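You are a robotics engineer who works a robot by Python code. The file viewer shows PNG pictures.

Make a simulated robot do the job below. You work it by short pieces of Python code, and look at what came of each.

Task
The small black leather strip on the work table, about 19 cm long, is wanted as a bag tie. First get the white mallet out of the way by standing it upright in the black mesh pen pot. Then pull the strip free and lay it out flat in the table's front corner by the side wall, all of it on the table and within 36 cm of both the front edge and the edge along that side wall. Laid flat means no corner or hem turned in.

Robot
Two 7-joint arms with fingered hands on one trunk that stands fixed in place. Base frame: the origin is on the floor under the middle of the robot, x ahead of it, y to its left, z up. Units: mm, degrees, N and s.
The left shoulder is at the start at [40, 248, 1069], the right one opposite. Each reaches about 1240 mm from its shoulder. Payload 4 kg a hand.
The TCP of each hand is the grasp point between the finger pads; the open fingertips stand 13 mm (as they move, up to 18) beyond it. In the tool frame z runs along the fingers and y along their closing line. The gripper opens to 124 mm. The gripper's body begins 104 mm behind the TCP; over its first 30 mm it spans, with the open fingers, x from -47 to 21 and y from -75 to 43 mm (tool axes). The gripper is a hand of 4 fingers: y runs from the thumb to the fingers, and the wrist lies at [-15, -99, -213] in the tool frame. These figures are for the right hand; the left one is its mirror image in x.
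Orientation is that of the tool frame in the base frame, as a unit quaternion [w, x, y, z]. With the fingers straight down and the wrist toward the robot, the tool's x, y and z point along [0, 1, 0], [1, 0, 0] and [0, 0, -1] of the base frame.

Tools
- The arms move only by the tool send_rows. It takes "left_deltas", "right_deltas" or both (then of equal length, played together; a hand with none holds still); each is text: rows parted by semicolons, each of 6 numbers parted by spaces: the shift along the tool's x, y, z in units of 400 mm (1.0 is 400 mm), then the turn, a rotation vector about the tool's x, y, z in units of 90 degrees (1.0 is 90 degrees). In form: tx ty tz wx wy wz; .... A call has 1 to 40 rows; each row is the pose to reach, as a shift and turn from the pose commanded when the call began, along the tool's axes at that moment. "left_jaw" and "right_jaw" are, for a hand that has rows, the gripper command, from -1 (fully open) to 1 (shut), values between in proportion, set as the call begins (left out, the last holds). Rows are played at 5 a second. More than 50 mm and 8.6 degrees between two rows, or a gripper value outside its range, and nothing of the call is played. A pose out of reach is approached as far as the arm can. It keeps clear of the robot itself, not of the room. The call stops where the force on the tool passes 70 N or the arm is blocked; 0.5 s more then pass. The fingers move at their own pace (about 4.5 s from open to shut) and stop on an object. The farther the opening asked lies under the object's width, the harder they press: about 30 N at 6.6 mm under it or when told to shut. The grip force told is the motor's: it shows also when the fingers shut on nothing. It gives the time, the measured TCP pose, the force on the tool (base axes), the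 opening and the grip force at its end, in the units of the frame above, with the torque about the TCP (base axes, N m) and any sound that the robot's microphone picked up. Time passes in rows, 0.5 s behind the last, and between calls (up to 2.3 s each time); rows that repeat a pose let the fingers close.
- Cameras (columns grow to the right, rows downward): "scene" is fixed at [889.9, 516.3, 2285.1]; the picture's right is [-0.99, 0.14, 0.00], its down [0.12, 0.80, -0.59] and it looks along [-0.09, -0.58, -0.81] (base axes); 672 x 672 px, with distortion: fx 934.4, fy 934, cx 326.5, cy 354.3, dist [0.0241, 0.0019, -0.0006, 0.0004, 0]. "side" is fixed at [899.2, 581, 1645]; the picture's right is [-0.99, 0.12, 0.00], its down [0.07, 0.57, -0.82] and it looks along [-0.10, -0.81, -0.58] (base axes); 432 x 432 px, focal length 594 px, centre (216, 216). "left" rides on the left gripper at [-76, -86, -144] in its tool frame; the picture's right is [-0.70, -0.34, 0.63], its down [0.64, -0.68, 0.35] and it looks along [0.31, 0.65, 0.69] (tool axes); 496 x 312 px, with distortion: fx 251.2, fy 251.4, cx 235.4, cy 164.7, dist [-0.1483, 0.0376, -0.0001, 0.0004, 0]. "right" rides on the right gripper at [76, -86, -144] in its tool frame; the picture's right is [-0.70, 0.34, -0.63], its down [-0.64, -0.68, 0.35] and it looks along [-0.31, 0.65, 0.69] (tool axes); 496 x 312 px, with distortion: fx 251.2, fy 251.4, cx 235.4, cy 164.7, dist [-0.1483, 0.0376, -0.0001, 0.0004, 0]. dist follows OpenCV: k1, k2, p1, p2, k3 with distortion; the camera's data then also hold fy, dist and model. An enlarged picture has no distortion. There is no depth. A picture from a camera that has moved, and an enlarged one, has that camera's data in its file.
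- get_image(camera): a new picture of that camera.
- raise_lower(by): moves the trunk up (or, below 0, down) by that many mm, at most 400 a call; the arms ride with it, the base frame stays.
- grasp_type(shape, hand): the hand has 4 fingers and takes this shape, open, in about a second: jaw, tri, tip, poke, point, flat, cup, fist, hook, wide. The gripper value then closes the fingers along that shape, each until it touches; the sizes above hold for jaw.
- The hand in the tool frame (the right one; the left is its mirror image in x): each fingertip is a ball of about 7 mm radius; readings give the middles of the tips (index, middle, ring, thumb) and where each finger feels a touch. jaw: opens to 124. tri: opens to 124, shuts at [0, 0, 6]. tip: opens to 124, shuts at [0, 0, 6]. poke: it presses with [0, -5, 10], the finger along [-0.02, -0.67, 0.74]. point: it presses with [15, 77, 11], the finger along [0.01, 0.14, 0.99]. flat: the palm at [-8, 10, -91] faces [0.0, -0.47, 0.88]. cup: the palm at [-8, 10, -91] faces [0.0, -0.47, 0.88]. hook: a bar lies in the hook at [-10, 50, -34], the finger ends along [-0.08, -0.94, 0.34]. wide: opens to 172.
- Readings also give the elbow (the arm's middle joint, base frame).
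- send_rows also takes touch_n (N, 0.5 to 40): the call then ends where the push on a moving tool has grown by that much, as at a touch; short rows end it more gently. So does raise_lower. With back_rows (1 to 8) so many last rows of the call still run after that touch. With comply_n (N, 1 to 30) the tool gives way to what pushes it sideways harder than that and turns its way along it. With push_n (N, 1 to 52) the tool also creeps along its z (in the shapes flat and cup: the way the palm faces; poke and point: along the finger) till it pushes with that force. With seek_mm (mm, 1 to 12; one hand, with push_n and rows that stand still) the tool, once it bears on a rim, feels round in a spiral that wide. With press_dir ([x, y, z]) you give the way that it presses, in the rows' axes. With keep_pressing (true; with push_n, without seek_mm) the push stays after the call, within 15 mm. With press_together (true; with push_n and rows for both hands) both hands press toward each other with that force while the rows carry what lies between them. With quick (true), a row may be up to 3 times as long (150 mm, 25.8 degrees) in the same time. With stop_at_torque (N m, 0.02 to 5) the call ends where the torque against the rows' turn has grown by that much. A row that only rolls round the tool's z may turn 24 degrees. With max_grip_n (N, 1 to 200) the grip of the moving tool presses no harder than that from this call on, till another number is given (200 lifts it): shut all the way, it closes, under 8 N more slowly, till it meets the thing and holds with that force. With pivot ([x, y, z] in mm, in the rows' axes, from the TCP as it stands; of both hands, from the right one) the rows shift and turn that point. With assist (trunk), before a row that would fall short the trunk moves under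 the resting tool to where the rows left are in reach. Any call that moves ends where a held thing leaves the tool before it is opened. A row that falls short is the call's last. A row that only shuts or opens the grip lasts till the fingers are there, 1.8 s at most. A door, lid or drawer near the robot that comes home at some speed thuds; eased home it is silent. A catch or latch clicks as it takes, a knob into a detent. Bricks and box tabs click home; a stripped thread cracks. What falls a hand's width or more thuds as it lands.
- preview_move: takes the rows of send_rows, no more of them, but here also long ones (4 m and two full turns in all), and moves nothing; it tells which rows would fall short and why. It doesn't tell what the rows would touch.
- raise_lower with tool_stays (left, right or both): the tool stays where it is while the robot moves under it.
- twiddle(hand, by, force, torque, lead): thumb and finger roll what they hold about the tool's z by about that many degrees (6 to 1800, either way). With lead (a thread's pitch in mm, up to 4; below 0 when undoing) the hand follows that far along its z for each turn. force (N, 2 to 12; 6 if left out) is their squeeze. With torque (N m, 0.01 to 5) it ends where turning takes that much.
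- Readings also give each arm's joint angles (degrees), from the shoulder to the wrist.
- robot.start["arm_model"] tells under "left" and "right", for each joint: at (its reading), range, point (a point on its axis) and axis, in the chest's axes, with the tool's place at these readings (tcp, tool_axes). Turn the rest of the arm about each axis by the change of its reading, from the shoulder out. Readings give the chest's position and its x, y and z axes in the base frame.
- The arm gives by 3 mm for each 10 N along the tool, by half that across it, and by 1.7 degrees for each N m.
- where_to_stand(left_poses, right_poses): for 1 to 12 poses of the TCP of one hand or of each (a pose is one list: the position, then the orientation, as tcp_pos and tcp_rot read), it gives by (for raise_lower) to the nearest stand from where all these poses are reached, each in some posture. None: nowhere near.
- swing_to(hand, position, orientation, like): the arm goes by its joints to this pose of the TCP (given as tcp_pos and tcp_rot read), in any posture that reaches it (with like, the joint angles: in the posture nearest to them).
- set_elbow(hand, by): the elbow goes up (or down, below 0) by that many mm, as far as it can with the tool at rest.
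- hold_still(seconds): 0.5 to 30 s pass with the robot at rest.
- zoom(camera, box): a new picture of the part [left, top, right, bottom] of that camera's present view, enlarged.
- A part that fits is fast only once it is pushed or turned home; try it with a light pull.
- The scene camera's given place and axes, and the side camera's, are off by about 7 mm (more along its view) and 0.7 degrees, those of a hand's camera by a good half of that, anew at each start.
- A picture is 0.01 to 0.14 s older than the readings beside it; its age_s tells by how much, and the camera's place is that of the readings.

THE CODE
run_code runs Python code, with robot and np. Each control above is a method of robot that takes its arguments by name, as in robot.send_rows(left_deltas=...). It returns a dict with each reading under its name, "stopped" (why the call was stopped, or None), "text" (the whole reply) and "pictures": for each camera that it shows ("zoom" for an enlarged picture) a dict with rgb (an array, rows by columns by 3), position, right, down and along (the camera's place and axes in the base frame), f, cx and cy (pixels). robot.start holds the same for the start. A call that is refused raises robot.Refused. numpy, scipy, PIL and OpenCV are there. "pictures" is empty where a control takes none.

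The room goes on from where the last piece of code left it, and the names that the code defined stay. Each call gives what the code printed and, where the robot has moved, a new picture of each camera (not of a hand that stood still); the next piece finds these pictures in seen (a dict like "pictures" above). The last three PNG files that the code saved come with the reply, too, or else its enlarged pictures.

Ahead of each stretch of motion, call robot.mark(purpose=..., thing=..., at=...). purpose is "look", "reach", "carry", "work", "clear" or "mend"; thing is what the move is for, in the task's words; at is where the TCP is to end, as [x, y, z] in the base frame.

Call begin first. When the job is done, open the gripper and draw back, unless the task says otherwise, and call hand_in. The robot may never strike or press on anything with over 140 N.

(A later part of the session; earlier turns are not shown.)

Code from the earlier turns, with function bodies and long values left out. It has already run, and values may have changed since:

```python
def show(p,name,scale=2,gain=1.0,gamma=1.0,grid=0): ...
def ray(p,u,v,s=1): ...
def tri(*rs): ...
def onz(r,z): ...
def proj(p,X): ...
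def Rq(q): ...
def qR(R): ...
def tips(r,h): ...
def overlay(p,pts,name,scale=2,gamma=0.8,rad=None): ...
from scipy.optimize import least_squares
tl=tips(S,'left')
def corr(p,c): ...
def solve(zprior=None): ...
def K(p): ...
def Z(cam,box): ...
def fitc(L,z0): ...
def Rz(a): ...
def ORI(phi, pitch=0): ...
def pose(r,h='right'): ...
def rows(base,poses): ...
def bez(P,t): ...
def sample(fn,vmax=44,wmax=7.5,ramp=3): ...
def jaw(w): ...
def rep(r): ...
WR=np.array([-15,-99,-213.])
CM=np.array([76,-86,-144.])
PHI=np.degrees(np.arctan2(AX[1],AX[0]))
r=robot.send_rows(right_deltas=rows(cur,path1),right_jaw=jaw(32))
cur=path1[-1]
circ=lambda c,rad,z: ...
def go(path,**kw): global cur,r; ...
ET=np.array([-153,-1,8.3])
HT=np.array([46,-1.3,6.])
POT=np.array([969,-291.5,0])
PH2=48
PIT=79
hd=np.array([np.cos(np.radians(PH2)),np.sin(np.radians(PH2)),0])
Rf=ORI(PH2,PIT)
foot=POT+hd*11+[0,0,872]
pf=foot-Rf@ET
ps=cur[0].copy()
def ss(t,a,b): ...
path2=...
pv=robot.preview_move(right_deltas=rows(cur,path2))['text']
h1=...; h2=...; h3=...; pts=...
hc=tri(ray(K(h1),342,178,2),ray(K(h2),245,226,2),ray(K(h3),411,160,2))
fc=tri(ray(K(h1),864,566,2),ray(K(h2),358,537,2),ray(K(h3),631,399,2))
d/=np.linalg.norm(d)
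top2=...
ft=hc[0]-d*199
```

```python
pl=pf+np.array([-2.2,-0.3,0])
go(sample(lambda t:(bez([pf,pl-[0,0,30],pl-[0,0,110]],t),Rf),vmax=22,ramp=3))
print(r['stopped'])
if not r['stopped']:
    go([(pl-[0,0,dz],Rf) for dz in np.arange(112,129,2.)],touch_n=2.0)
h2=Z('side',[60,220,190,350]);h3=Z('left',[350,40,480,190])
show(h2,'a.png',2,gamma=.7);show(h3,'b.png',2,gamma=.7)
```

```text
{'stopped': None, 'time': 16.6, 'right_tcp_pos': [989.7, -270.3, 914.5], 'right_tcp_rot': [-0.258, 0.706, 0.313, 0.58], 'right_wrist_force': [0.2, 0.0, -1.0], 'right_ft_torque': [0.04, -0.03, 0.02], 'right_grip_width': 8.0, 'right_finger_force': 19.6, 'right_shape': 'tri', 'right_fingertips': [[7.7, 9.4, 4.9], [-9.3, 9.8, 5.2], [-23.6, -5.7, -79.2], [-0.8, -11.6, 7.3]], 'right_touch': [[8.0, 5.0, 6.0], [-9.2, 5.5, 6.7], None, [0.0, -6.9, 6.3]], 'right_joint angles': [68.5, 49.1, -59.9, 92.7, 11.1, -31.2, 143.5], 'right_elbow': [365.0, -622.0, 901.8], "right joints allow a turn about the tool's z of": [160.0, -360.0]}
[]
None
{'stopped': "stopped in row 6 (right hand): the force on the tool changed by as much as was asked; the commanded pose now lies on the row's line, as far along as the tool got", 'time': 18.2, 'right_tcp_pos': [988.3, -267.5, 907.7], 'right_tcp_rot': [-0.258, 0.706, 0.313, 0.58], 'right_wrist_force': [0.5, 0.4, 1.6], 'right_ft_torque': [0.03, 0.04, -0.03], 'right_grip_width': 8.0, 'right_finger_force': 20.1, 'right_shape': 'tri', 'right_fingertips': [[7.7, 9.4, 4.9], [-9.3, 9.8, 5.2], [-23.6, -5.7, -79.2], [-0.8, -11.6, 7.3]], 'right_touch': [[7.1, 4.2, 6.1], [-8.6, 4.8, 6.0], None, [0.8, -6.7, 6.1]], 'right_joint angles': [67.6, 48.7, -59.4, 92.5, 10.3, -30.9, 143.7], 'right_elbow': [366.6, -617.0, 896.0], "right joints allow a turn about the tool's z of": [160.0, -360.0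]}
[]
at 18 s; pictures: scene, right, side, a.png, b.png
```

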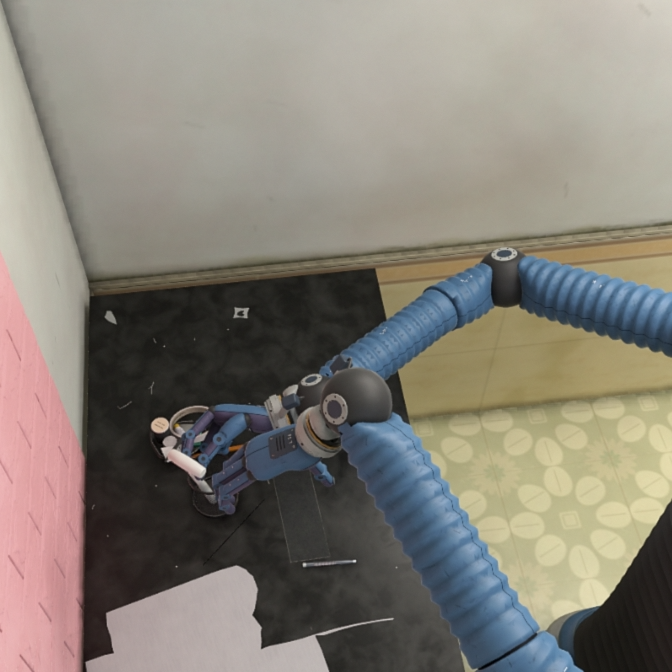

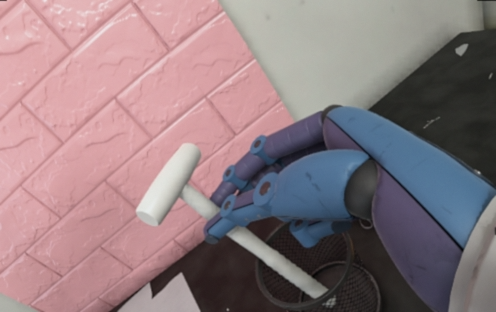

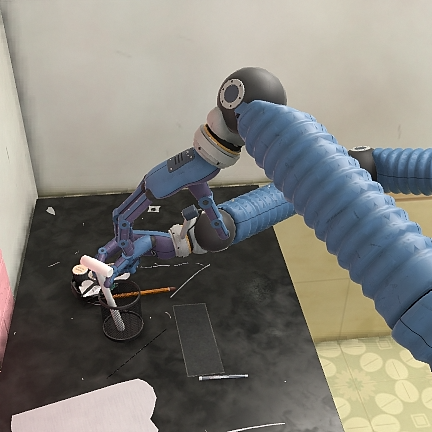

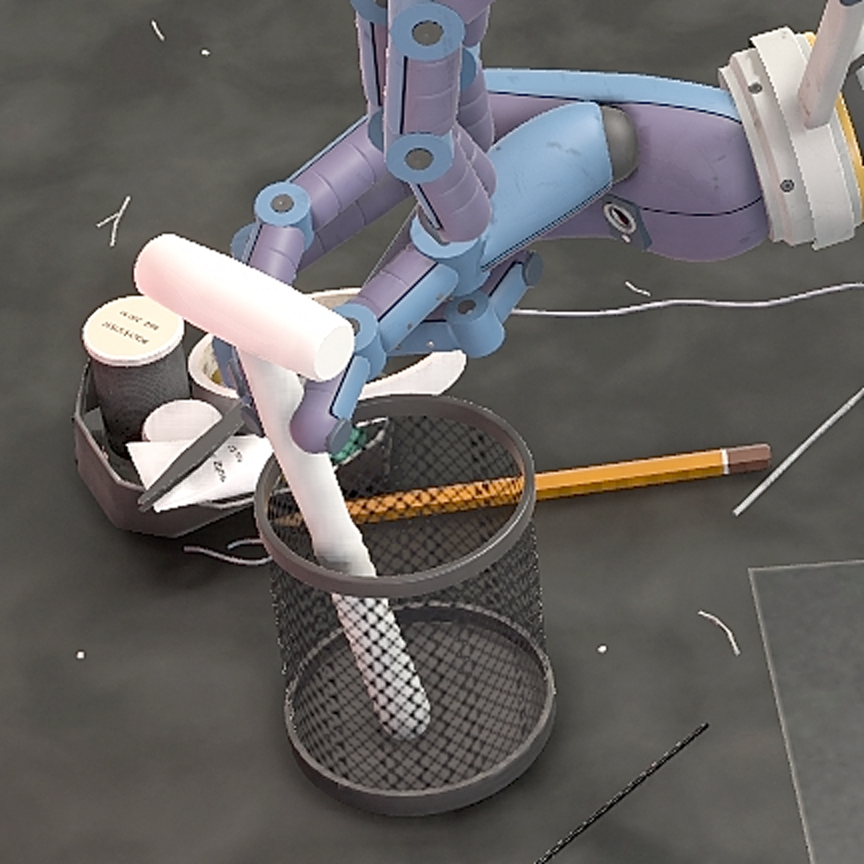

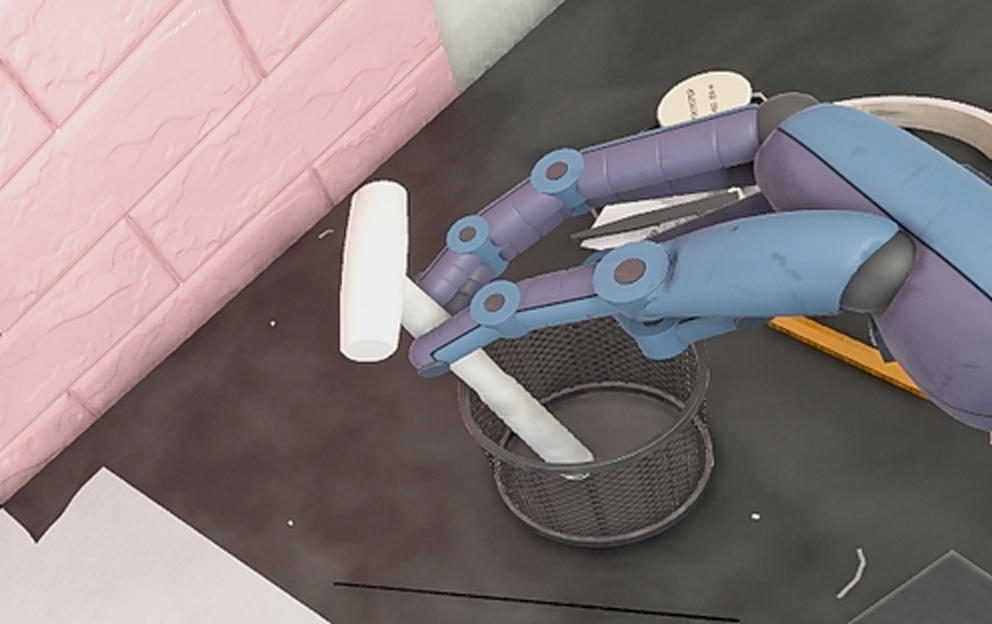

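```python
hc=tri(ray(K(h2),245,309,2),ray(K(h3),374,270,2));fc=tri(ray(K(h2),408,720,2),ray(K(h3),576,463,2));print(hc,fc)
d=hc[0]-fc[0];d/=np.linalg.norm(d);atr=hc[0]+d*(848-hc[0][2])/d[2];print(np.degrees(np.arccos(d[2])),atr-POT,np.linalg.norm((atr-POT)[:2]))
robot.mark(purpose='clear',thing='white mallet',at=[940,-320,925])
go([cur]*2,right_jaw=jaw(40))
h2=Z('side',[60,220,190,350]);h3=Z('left',[350,40,480,190])
show(h2,'a.png',2,gamma=.7);show(h3,'b.png',2,gamma=.7)
```

```text
(array([1000.6, -253.9,  951.3]), [0.3, 0.3]) (array([ 973.6, -285.4,  757.6]), [0.7, 0.7])
12.089329045508617 [ 17.2  20.8 848. ] 26.99179634017131
{'stopped': None, 'time': 20.0, 'right_tcp_pos': [988.2, -267.6, 907.5], 'right_tcp_rot': [-0.258, 0.706, 0.313, 0.58], 'right_wrist_force': [-0.6, 0.2, -0.8], 'right_mean force': [-0.02, -0.01, 0.2], 'right_ft_torque': [-0.01, -0.01, 0.04], 'right_grip_width': 41.4, 'right_finger_force': 0.2, 'right_shape': 'tri', 'right_fingertips': [[7.9, 26.8, 4.8], [-8.7, 26.9, 4.6], [-24.4, -9.2, -65.9], [0.2, -27.7, 7.0]], 'right_joint angles': [67.6, 48.7, -59.4, 92.5, 10.3, -31.0, 143.7], 'right_elbow': [366.6, -617.0, 896.0], "right joints allow a turn about the tool's z of": [160.0, -360.0]}
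[]
at 20 s; pictures: scene, right, side, a.png, b.png
```

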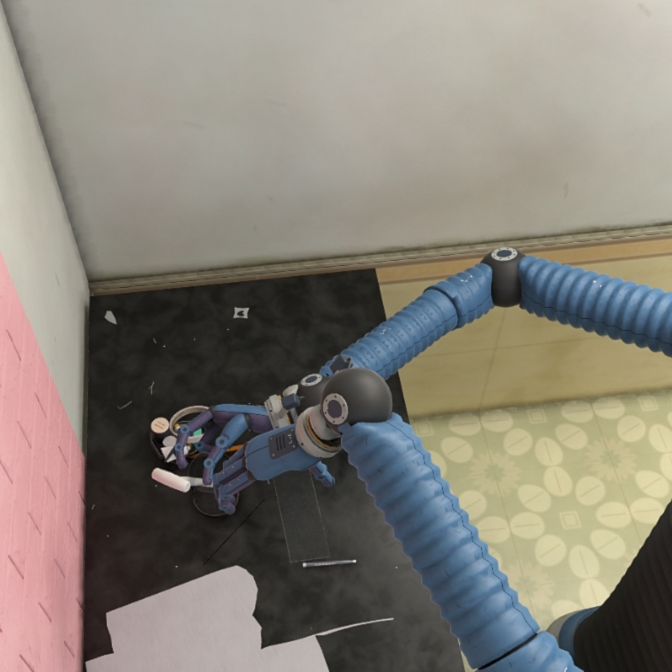

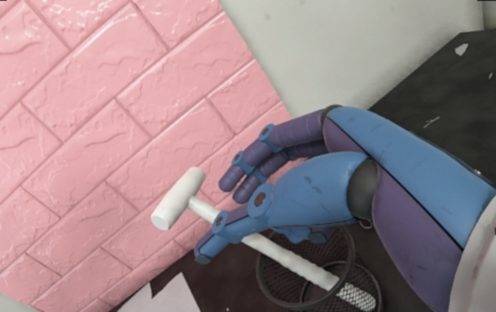

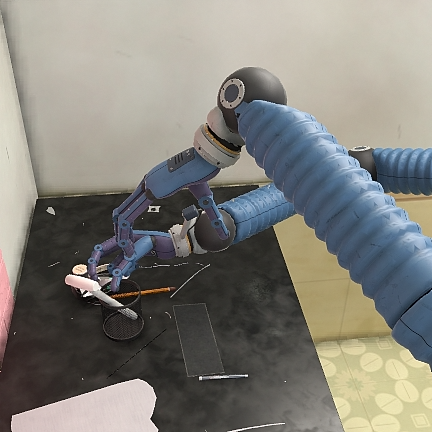

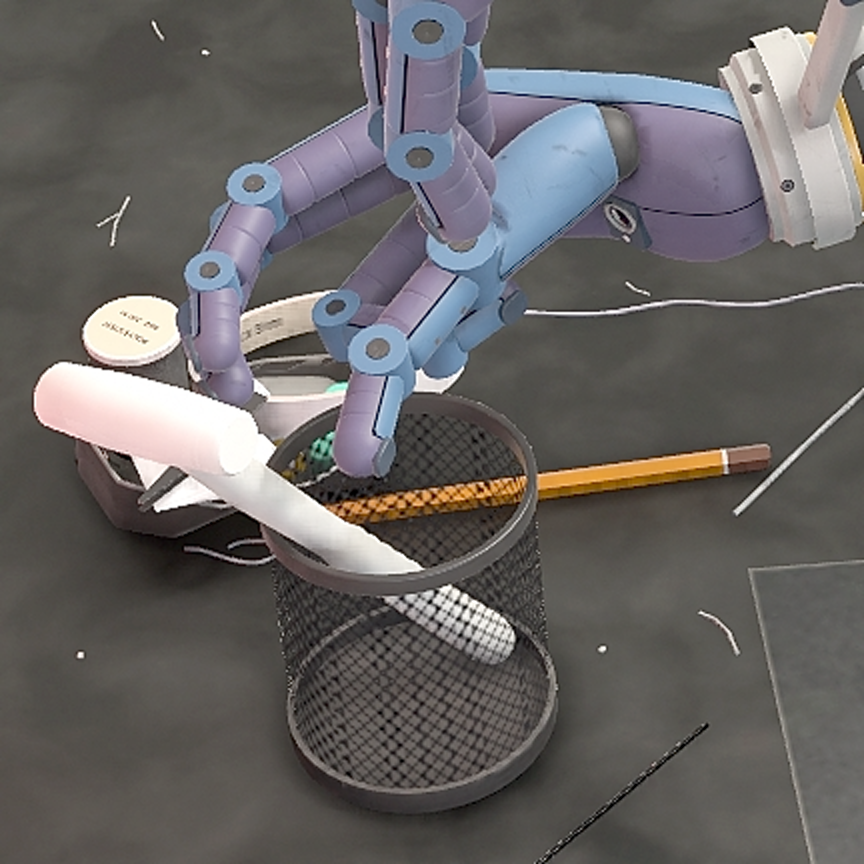

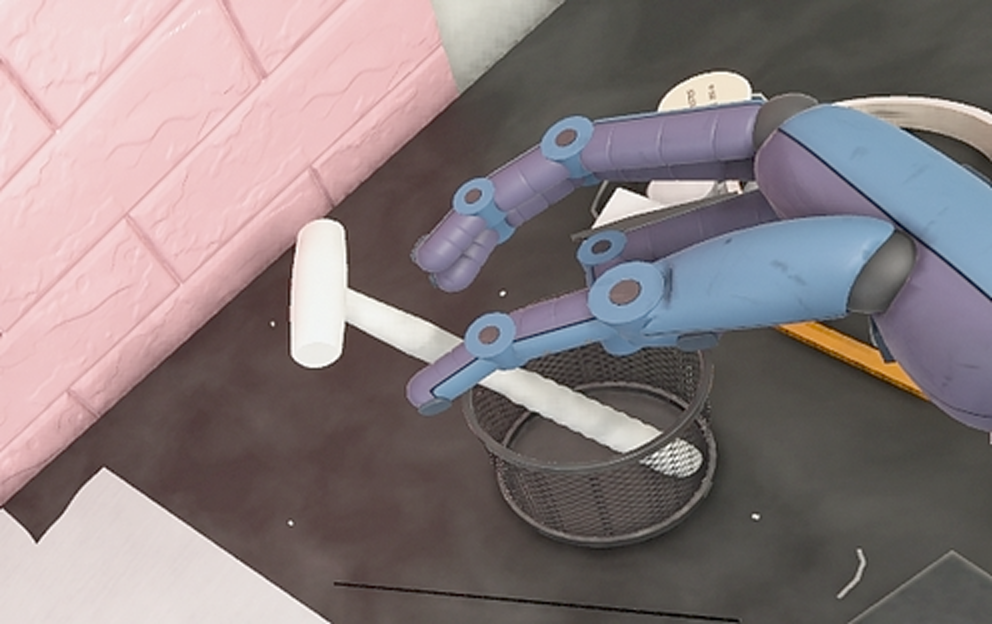

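```python
hc=tri(ray(K(h2),146,418,2),ray(K(h3),318,292,2));fc=tri(ray(K(h2),495,642,2),ray(K(h3),684,460,2));print(hc,fc)
d=hc[0]-fc[0];print(np.linalg.norm(d));d/=np.linalg.norm(d);atr=hc[0]+d*(848-hc[0][2])/d[2];print(np.degrees(np.arccos(d[2])),np.degrees(np.arctan2(d[1],d[0])),atr-POT,np.linalg.norm((atr-POT)[:2]),np.linalg.norm((fc[0]-POT)[:2]))
print(tri(ray(K(h2),52,398,2),ray(K(h3),321,232,2)),tri(ray(K(h2),238,441,2),ray(K(h3),316,354,2)))
k1=Z('right',[140,150,400,312]);k2=Z('side',[85,265,165,350]);k3=Z('left',[370,90,470,180])
show(k1,'a.png',3,gamma=.7);show(k2,'b.png',2,gamma=.6);show(k3,'c.png',2,gamma=.6)
```

```text
(array([1029.2, -241.4,  925.7]), [0.7, 0.7]) (array([ 946.1, -313.3,  759.7]), [0.3, 0.3])
199.07591516805843
33.50343265434212 40.86710081597592 [ 21.3   16.45 848.  ] 26.91252238007224 31.617242131469965
(array([1057.1, -261.6,  918.5]), [0.1, 0.1]) (array([1003. , -222.5,  931.3]), [1.0, 1.0])
at 20 s; pictures: a.png, b.png, c.png
```

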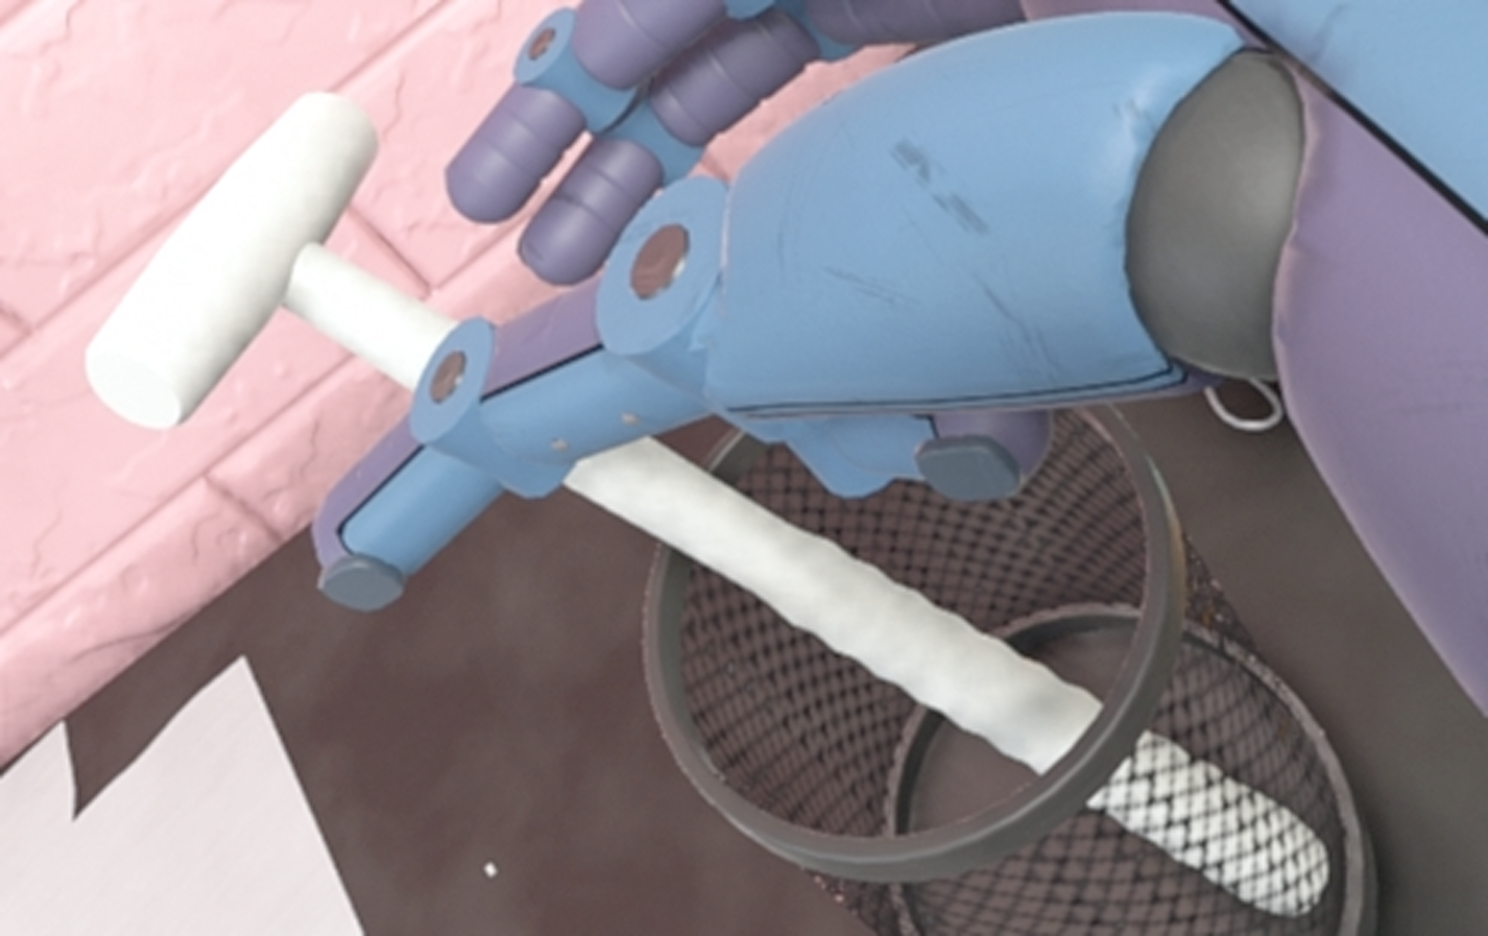

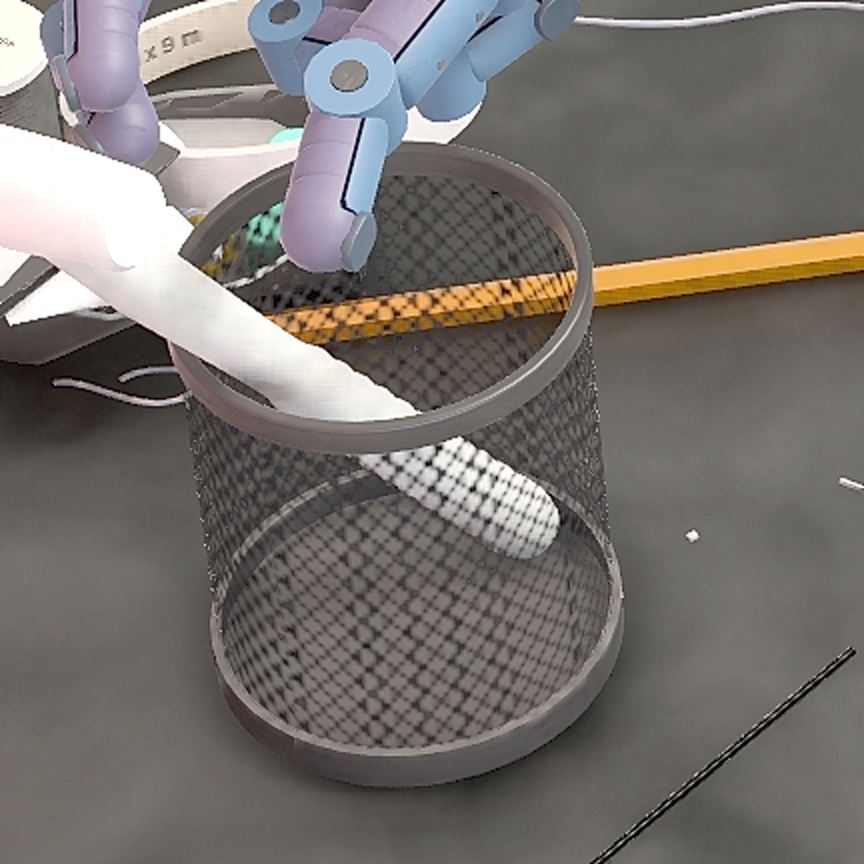

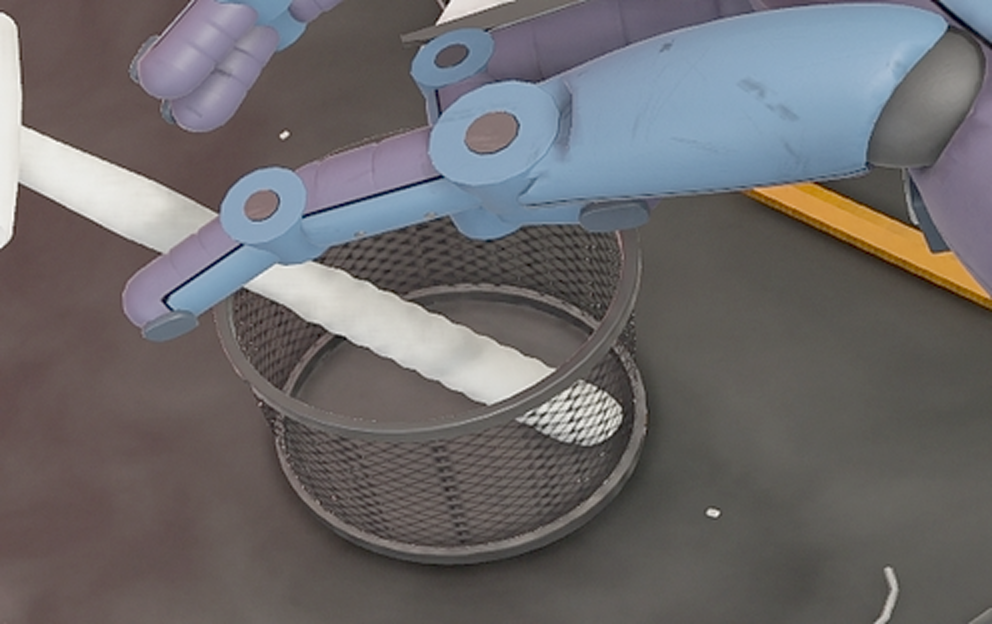

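```python
def whitec(p,X,rad=45):
    # mask of the white mallet round the projection of X
    a=p['rgb'].astype(float).min(2)>150
    return a
h2b=Z('side',[60,220,190,350]);h3b=Z('left',[350,40,480,190])
for a,b in ((h2,h2b),(h3,h3b)):
    ma=a['rgb'].mean(2)>170;mb=b['rgb'].mean(2)>170;print(ma.sum(),(ma^mb).sum())
moved=((h2['rgb'].mean(2)>170)^(h2b['rgb'].mean(2)>170)).sum()>600
show(h2b,'a.png',2,gamma=.7);show(h3b,'b.png',2,gamma=.7)
Rg2=ORI(41,56.5);pg2=hc[0]-Rg2@np.array([46,-1,4.5]);print(pg2)
if not moved:
    pa=cur[0].copy()
    path=sample(lambda t:(pa+(pg2-[0.5,0,1]-pa)*t,ORI(48+(41-48)*t,79+(56.5-79)*t)),vmax=10,wmax=5,ramp=2)
    robot.mark(purpose='mend',thing='white mallet',at=[float(v) for v in pg2])
    go(path)
    p,R=pose(r);print('head in tool',R.T@(hc[0]-p),'foot',R.T@(fc[0]-p))
    h2=Z('side',[60,220,190,350]);h3=Z('left',[350,40,480,190])
    show(h2,'a.png',2,gamma=.7);show(h3,'b.png',2,gamma=.7)
```

```text
12048 131
42491 2858
[1007.86 -261.27  889.82]
{'stopped': None, 'time': 21.7, 'right_tcp_pos': [1007.5, -261.6, 890.3], 'right_tcp_rot': [-0.167, 0.823, 0.311, 0.445], 'right_wrist_force': [-0.2, 0.0, -1.4], 'right_ft_torque': [0.02, 0.0, 0.03], 'right_grip_width': 41.5, 'right_finger_force': 0.1, 'right_shape': 'tri', 'right_fingertips': [[7.9, 26.8, 4.8], [-8.7, 26.9, 4.6], [-24.4, -9.2, -65.9], [0.2, -27.7, 7.0]], 'right_joint angles': [80.9, 45.9, -71.2, 89.8, 27.3, -51.5, 126.6], 'right_elbow': [413.0, -597.3, 960.4], "right joints allow a turn about the tool's z of": [100.0, -360.0]}
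[]
head in tool [45.85 -0.76  5.38] foot [-153.22   -1.99    4.47]
at 22 s; pictures: scene, right, side, a.png, b.png
```

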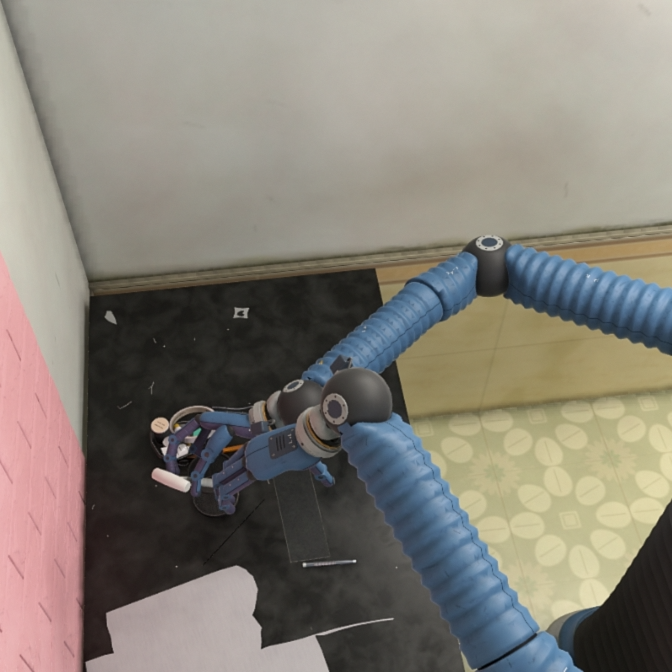

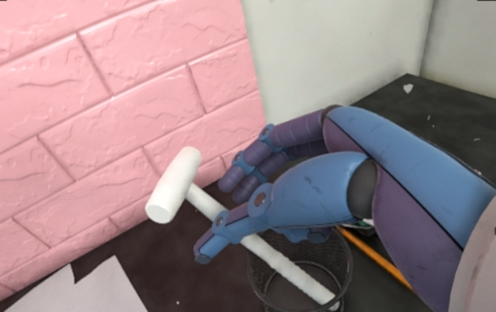

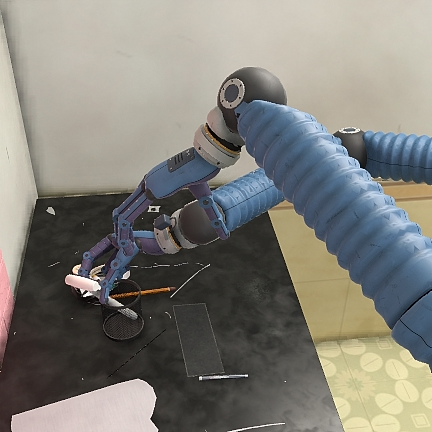

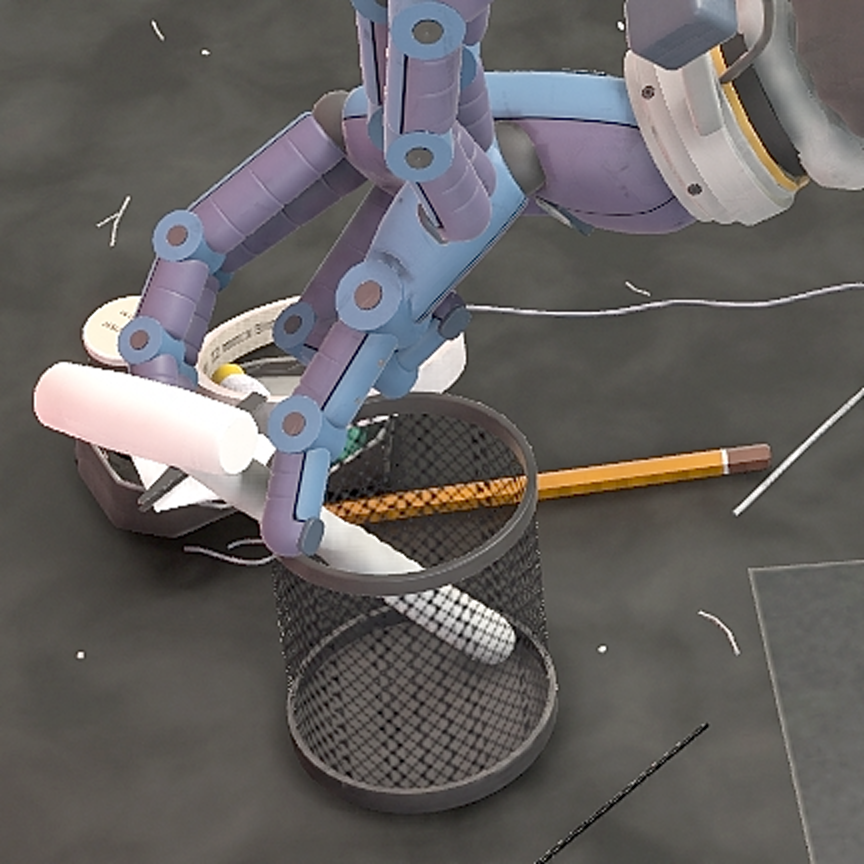

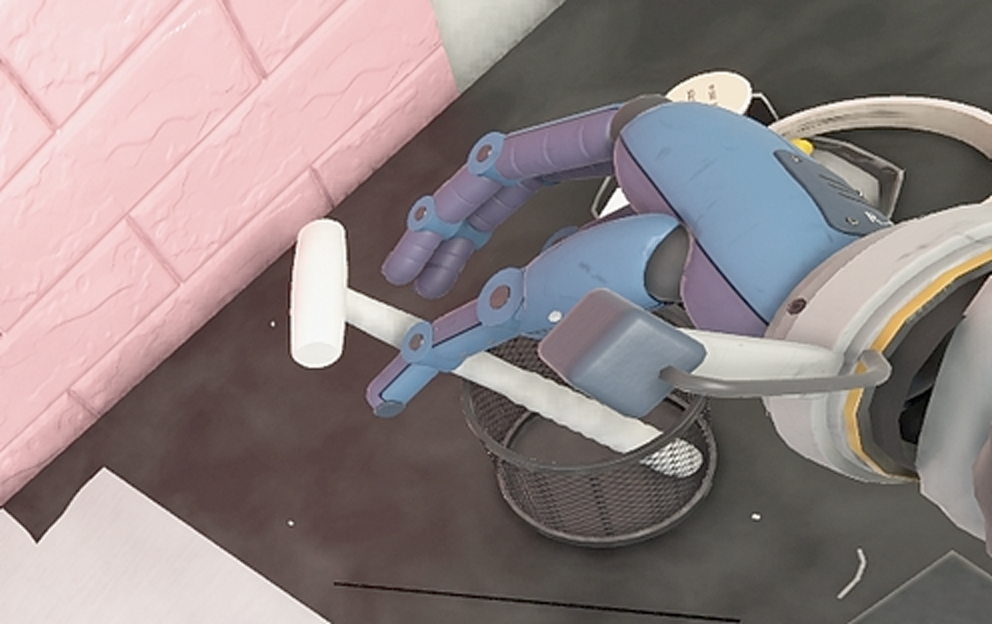

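```python
go([cur],right_jaw=1,max_grip_n=18)
POT=np.array([968.3,-292.6,0]);ET=np.array([-153,-1,5.]);HT=np.array([46,-1,5.5])
hd=np.array([np.cos(np.radians(41)),np.sin(np.radians(41)),0])
def mp(dfoot,drim,zfoot):
    lean=np.degrees(np.arctan2(drim-dfoot,848-zfoot));R=ORI(41,90-lean)
    return POT+hd*dfoot+[0,0,zfoot]-R@ET,R
ok=r['right_finger_force']>10 and r['right_grip_width']>4 and all(r['right_touch'][i] for i in (0,1,3))
off=cur[0]-mp(-30.3,28.1,759.7)[0];print(ok,off)
if ok:
    def f(t):
        p,R=mp(-30.3+(17.5+30.3)*t,28.1-2.1*ss(t,0,.3),759.7+4*ss(t,0,.3)-1*t);return p+off*(1-t),R
    go(sample(f,vmax=10,wmax=4,ramp=2))
h2=Z('side',[60,220,190,350]);h3=Z('left',[350,40,480,190]);k1=Z('right',[120,130,400,312])
show(h2,'a.png',2,gamma=.7);show(h3,'b.png',2,gamma=.7);show(k1,'c.png',2,gamma=.7)
```

```text
{'stopped': None, 'time': 23.9, 'right_tcp_pos': [1007.4, -262.1, 890.2], 'right_tcp_rot': [-0.167, 0.824, 0.311, 0.444], 'right_wrist_force': [0.2, -1.0, 0.6], 'right_mean force': [0.02, -0.3, -0.11], 'right_ft_torque': [0.01, 0.0, -0.07], 'right_grip_width': 8.8, 'right_finger_force': 18.0, 'right_shape': 'tri', 'right_fingertips': [[9.5, 12.7, 5.4], [-8.7, 11.5, 5.4], [-24.3, -9.2, -74.5], [0.0, -12.0, 6.6]], 'right_touch': [[8.2, 7.3, 4.5], [-8.3, 7.0, 4.8], None, [-0.3, -4.9, 3.1]], 'right_joint angles': [80.9, 45.9, -71.2, 89.8, 27.4, -51.6, 126.5], 'right_elbow': [413.0, -597.3, 960.4], "right joints allow a turn about the tool's z of": [100.0, -360.0]}
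[]
True [ 0.72 -0.68 -1.25]
{'stopped': None, 'time': 26.1, 'right_tcp_pos': [989.1, -274.9, 915.6], 'right_tcp_rot': [-0.235, 0.694, 0.262, 0.628], 'right_wrist_force': [-0.8, 0.5, -0.1], 'right_ft_torque': [-0.01, 0.04, 0.01], 'right_grip_width': 8.3, 'right_finger_force': 18.9, 'right_shape': 'tri', 'right_fingertips': [[8.3, 10.8, 5.0], [-8.7, 11.5, 5.4], [-24.7, -5.9, -80.2], [0.0, -12.0, 6.6]], 'right_touch': [[9.0, 7.1, 5.6], [-8.5, 7.1, 4.3], None, [0.6, -4.5, 3.1]], 'right_joint angles': [61.7, 45.9, -52.3, 93.9, -2.5, -36.4, 152.5], 'right_elbow': [361.0, -599.6, 858.3], "right joints allow a turn about the tool's z of": [110.0, -40.0]}
[]
at 26 s; pictures: scene, right, side, a.png, b.png, c.png
```

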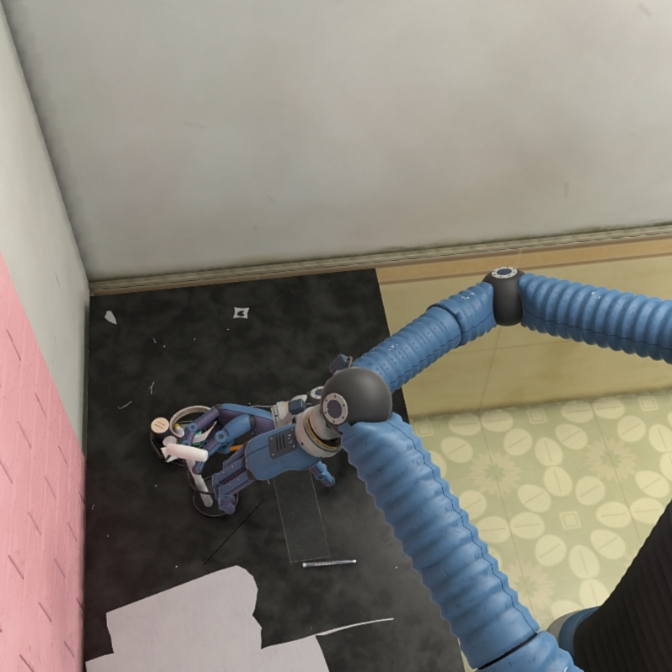

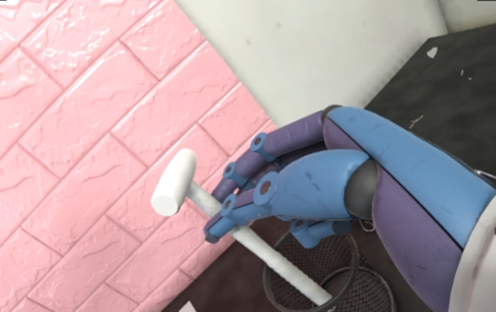

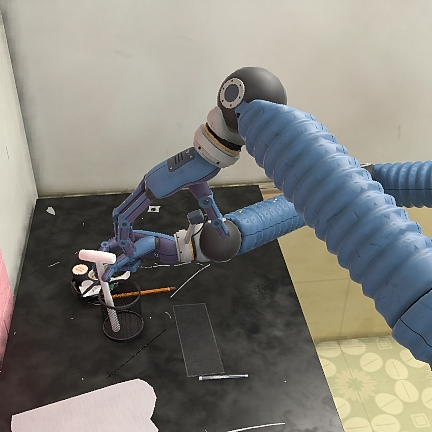

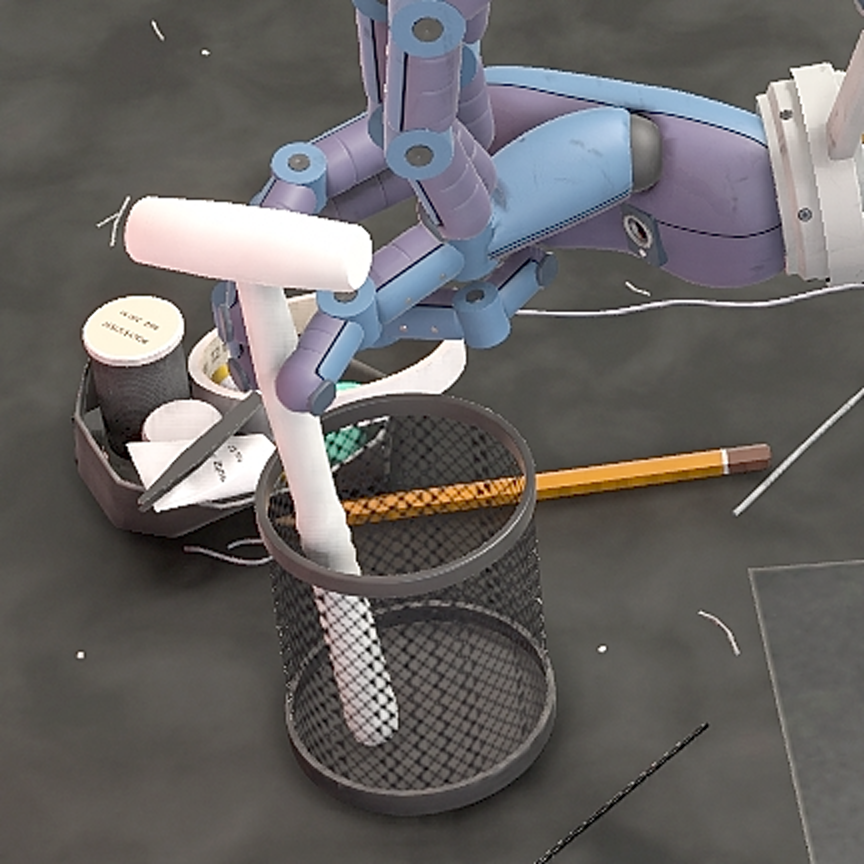

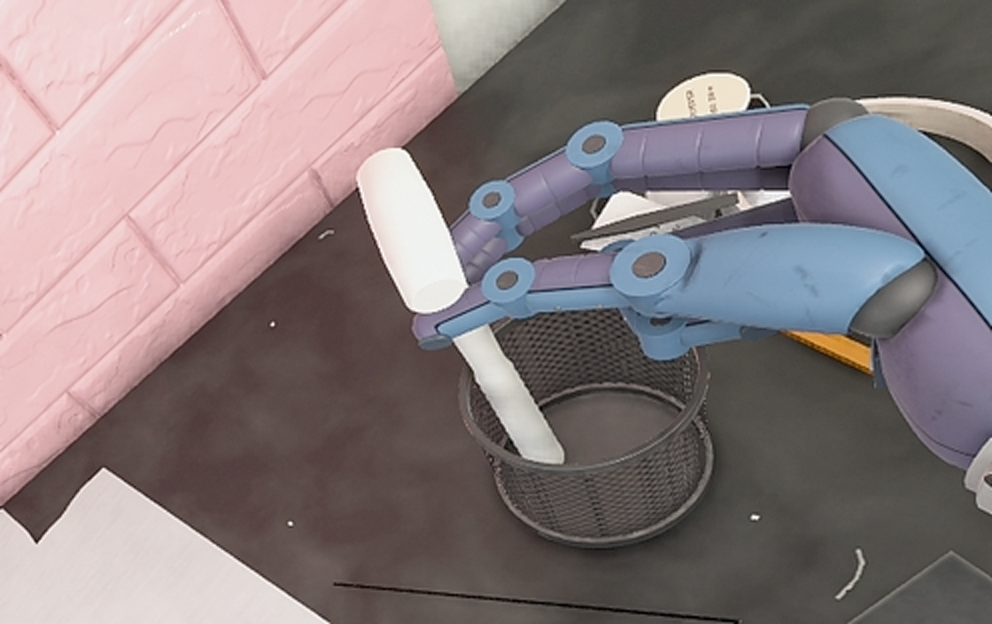

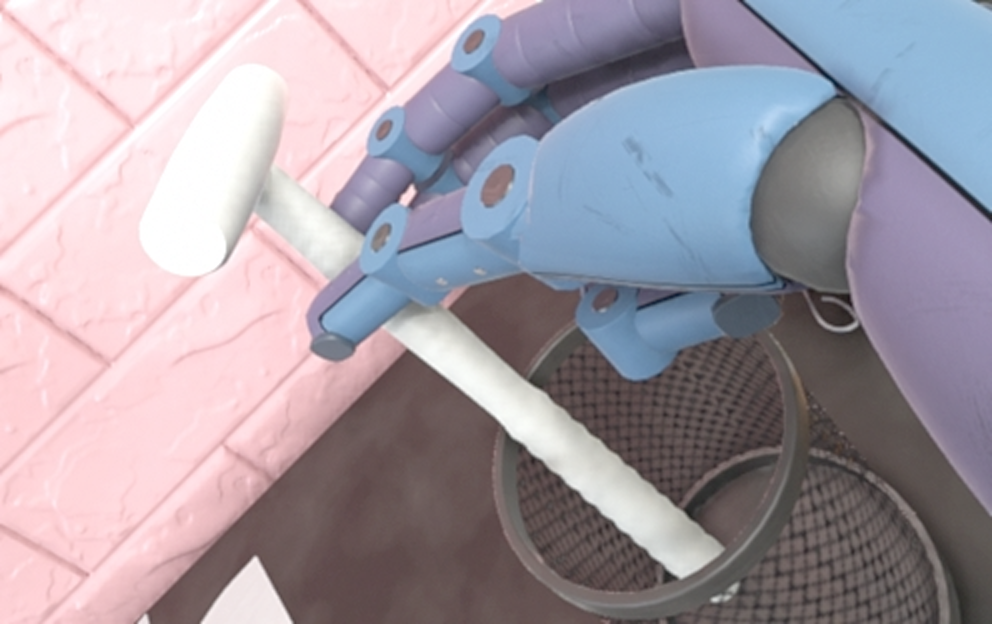

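```python
hc=tri(ray(K(h2),248,243,2),ray(K(h3),412,228,2));print(hc, tri(ray(K(h2),248,243,2),ray(K(h3),412,228,2),ray(K(k1),217,166,2)))
e1=tri(ray(K(h2),136,227,2),ray(K(h3),384,167,2));e2=tri(ray(K(h2),360,258,2),ray(K(h3),439,293,2));print(e1,e2)
fc=tri(ray(K(h2),374,727,2),ray(K(h3),549,459,2),ray(K(k1),716,583,2));print(fc)
d=hc[0]-fc[0];print(np.linalg.norm(d));d/=np.linalg.norm(d);atr=hc[0]+d*(848-hc[0][2])/d[2]
top2=[(h2,[(262,502),(531,472),(425,397),(375,580),(300,432),(492,540),(292,553)]),(h3,[(464,398),(706,378),(570,467),(490,445),(660,440),(500,332)])]
pc=fitc(top2,848);print(pc);PC=np.r_[pc[0][:2],0]
print(np.degrees(np.arccos(d[2])),np.degrees(np.arctan2(d[1],d[0])),atr-PC,np.linalg.norm((atr-PC)[:2]),fc[0]-PC,np.linalg.norm((fc[0]-PC)[:2]))
k2=Z('scene',[175,440,255,520]);show(k2,'a.png',1.5,gamma=.6)
print(cur[0],pose(r)[0])
```

```text
(array([ 998.9, -270.6,  959.9]), [1.1, 1.1]) (array([ 998.2, -268.8,  960.4]), [2.1, 1.2, 2.3])
(array([1029.9, -283.2,  958.1]), [1.3, 1.3]) (array([ 968.6, -257.4,  963.1]), [0.6, 0.6])
(array([ 981.5, -277.6,  762.5]), [1.5, 1.4, 2.5])
198.2889810352557
(array([ 968.19, -291.98,  847.97,   39.36]), np.float64(0.8568413378815082))
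5.427464305603773 21.91486632719175 [ 20.84  17.41 848.  ] 27.158998290701152 [ 13.31  14.38 762.5 ] 19.592070922271933
[ 989.86 -275.18  915.44] [ 989.1 -274.9  915.6]
at 26 s; pictures: a.png
```

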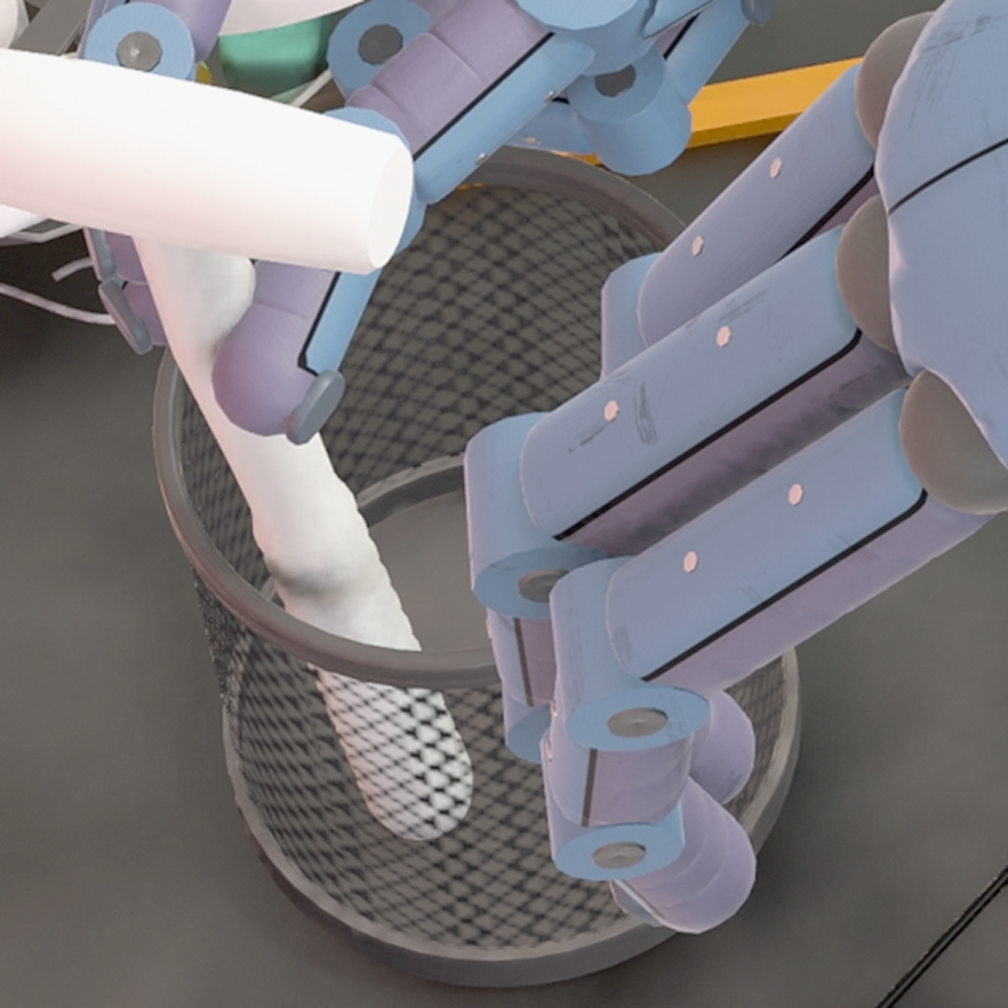

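```python
L=[(h2,2,[(248,243),(262,300),(304,450),(370,700)],top2[0][1]),
   (k2,1.5,[(420,800),(320,560),(283,470)],[(166,430),(205,540),(290,622),(420,660),(520,154),(620,186)]),
   (h3,2,[(412,228),(479,350),(535,440)],top2[1][1]),
   (k1,2,[(285,205),(440,345),(545,420),(690,548)],[(500,468),(530,555),(620,603),(720,580),(785,500),(797,420),(545,357)])]
def res(x):
    out=[]
    for i,(p,s,line,rim) in enumerate(L):
        c=np.r_[0,0,0,x[7+2*i:9+2*i],0];q=corr(K(p),c);out+=list(x[7+2*i:9+2*i]/(0.03 if i<2 else .3))
        a=np.array([x[0],x[1],762]);b=np.array([x[2],x[3],848]);dd=b-a
        for u,v in line:
            o,d=ray(q,u,v,s);n=np.cross(d,dd);out.append((a-o)@n/np.linalg.norm(n)/.4)
        for u,v in rim:
            o,d=ray(q,u,v,s);X=o+d*(x[6]-o[2])/d[2];out.append((np.linalg.norm(X[:2]-x[4:6])-39.3)/.6)
    return out
s=least_squares(res,np.r_[981,-277,989,-274,968,-292,848,np.zeros(8)]);x=s.x;print(x,s.cost)
fo=x[:2]-x[4:6];ri=x[2:4]-x[4:6];ln=ri-fo
for n,v in (('foot',fo),('rim',ri),('lean',ln)): print(n,v,np.linalg.norm(v),np.degrees(np.arctan2(v[1],v[0])))
```

```text
[ 981.66 -279.28  988.95 -275.41  967.57 -292.44  847.64   -0.01    0.05
   -0.      0.05    0.14    0.09    0.44   -0.25] 36.02462016940268
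foot [14.09 13.16] 19.280396197898412 43.04420894872707
rim [21.38 17.03] 27.333597757511285 38.52677401452649
lean [7.29 3.87] 8.25399385038626 27.925093619387265
at 26 s; pictures: none, as the robot has not moved
```

```python
pb,Rb=cur;sh=np.array([4.0,-1.6,0])
go([(pb+sh*min(1,(i+1)/2)-[0,0,dz],Rb) for i,dz in enumerate([1,2,3.5,5,6.5,8,9.5,11,12.5])],touch_n=2.0)
h2=Z('side',[60,220,190,350]);k2=Z('scene',[175,440,255,520]);h3=Z('left',[350,40,480,190])
show(h2,'a.png',2,gamma=.7);show(k2,'b.png',1.5,gamma=.6);show(h3,'c.png',2,gamma=.7)
```

```text
{'stopped': "stopped in row 7 (right hand): the force on the tool changed by as much as was asked; the commanded pose now lies on the row's line, as far along as the tool got", 'time': 28.1, 'right_tcp_pos': [994.9, -277.9, 908.9], 'right_tcp_rot': [-0.235, 0.694, 0.262, 0.628], 'right_wrist_force': [-0.2, 0.2, -0.2], 'right_ft_torque': [-0.02, -0.04, 0.0], 'right_grip_width': 10.4, 'right_finger_force': 18.4, 'right_shape': 'tri', 'right_fingertips': [[8.5, 11.8, 4.7], [-8.5, 10.7, 5.1], [-24.7, -5.9, -80.2], [1.0, -12.1, 7.2]], 'right_touch': [[8.7, 7.1, 5.1], [-7.9, 6.5, 4.7], None, [1.3, -5.0, 2.7]], 'right_joint angles': [59.1, 44.1, -48.2, 93.0, -1.8, -35.5, 148.6], 'right_elbow': [359.6, -591.3, 837.3], "right joints allow a turn about the tool's z of": [110.0, -340.0]}
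[]
at 28 s; pictures: scene, right, side, a.png, b.png, c.png
```

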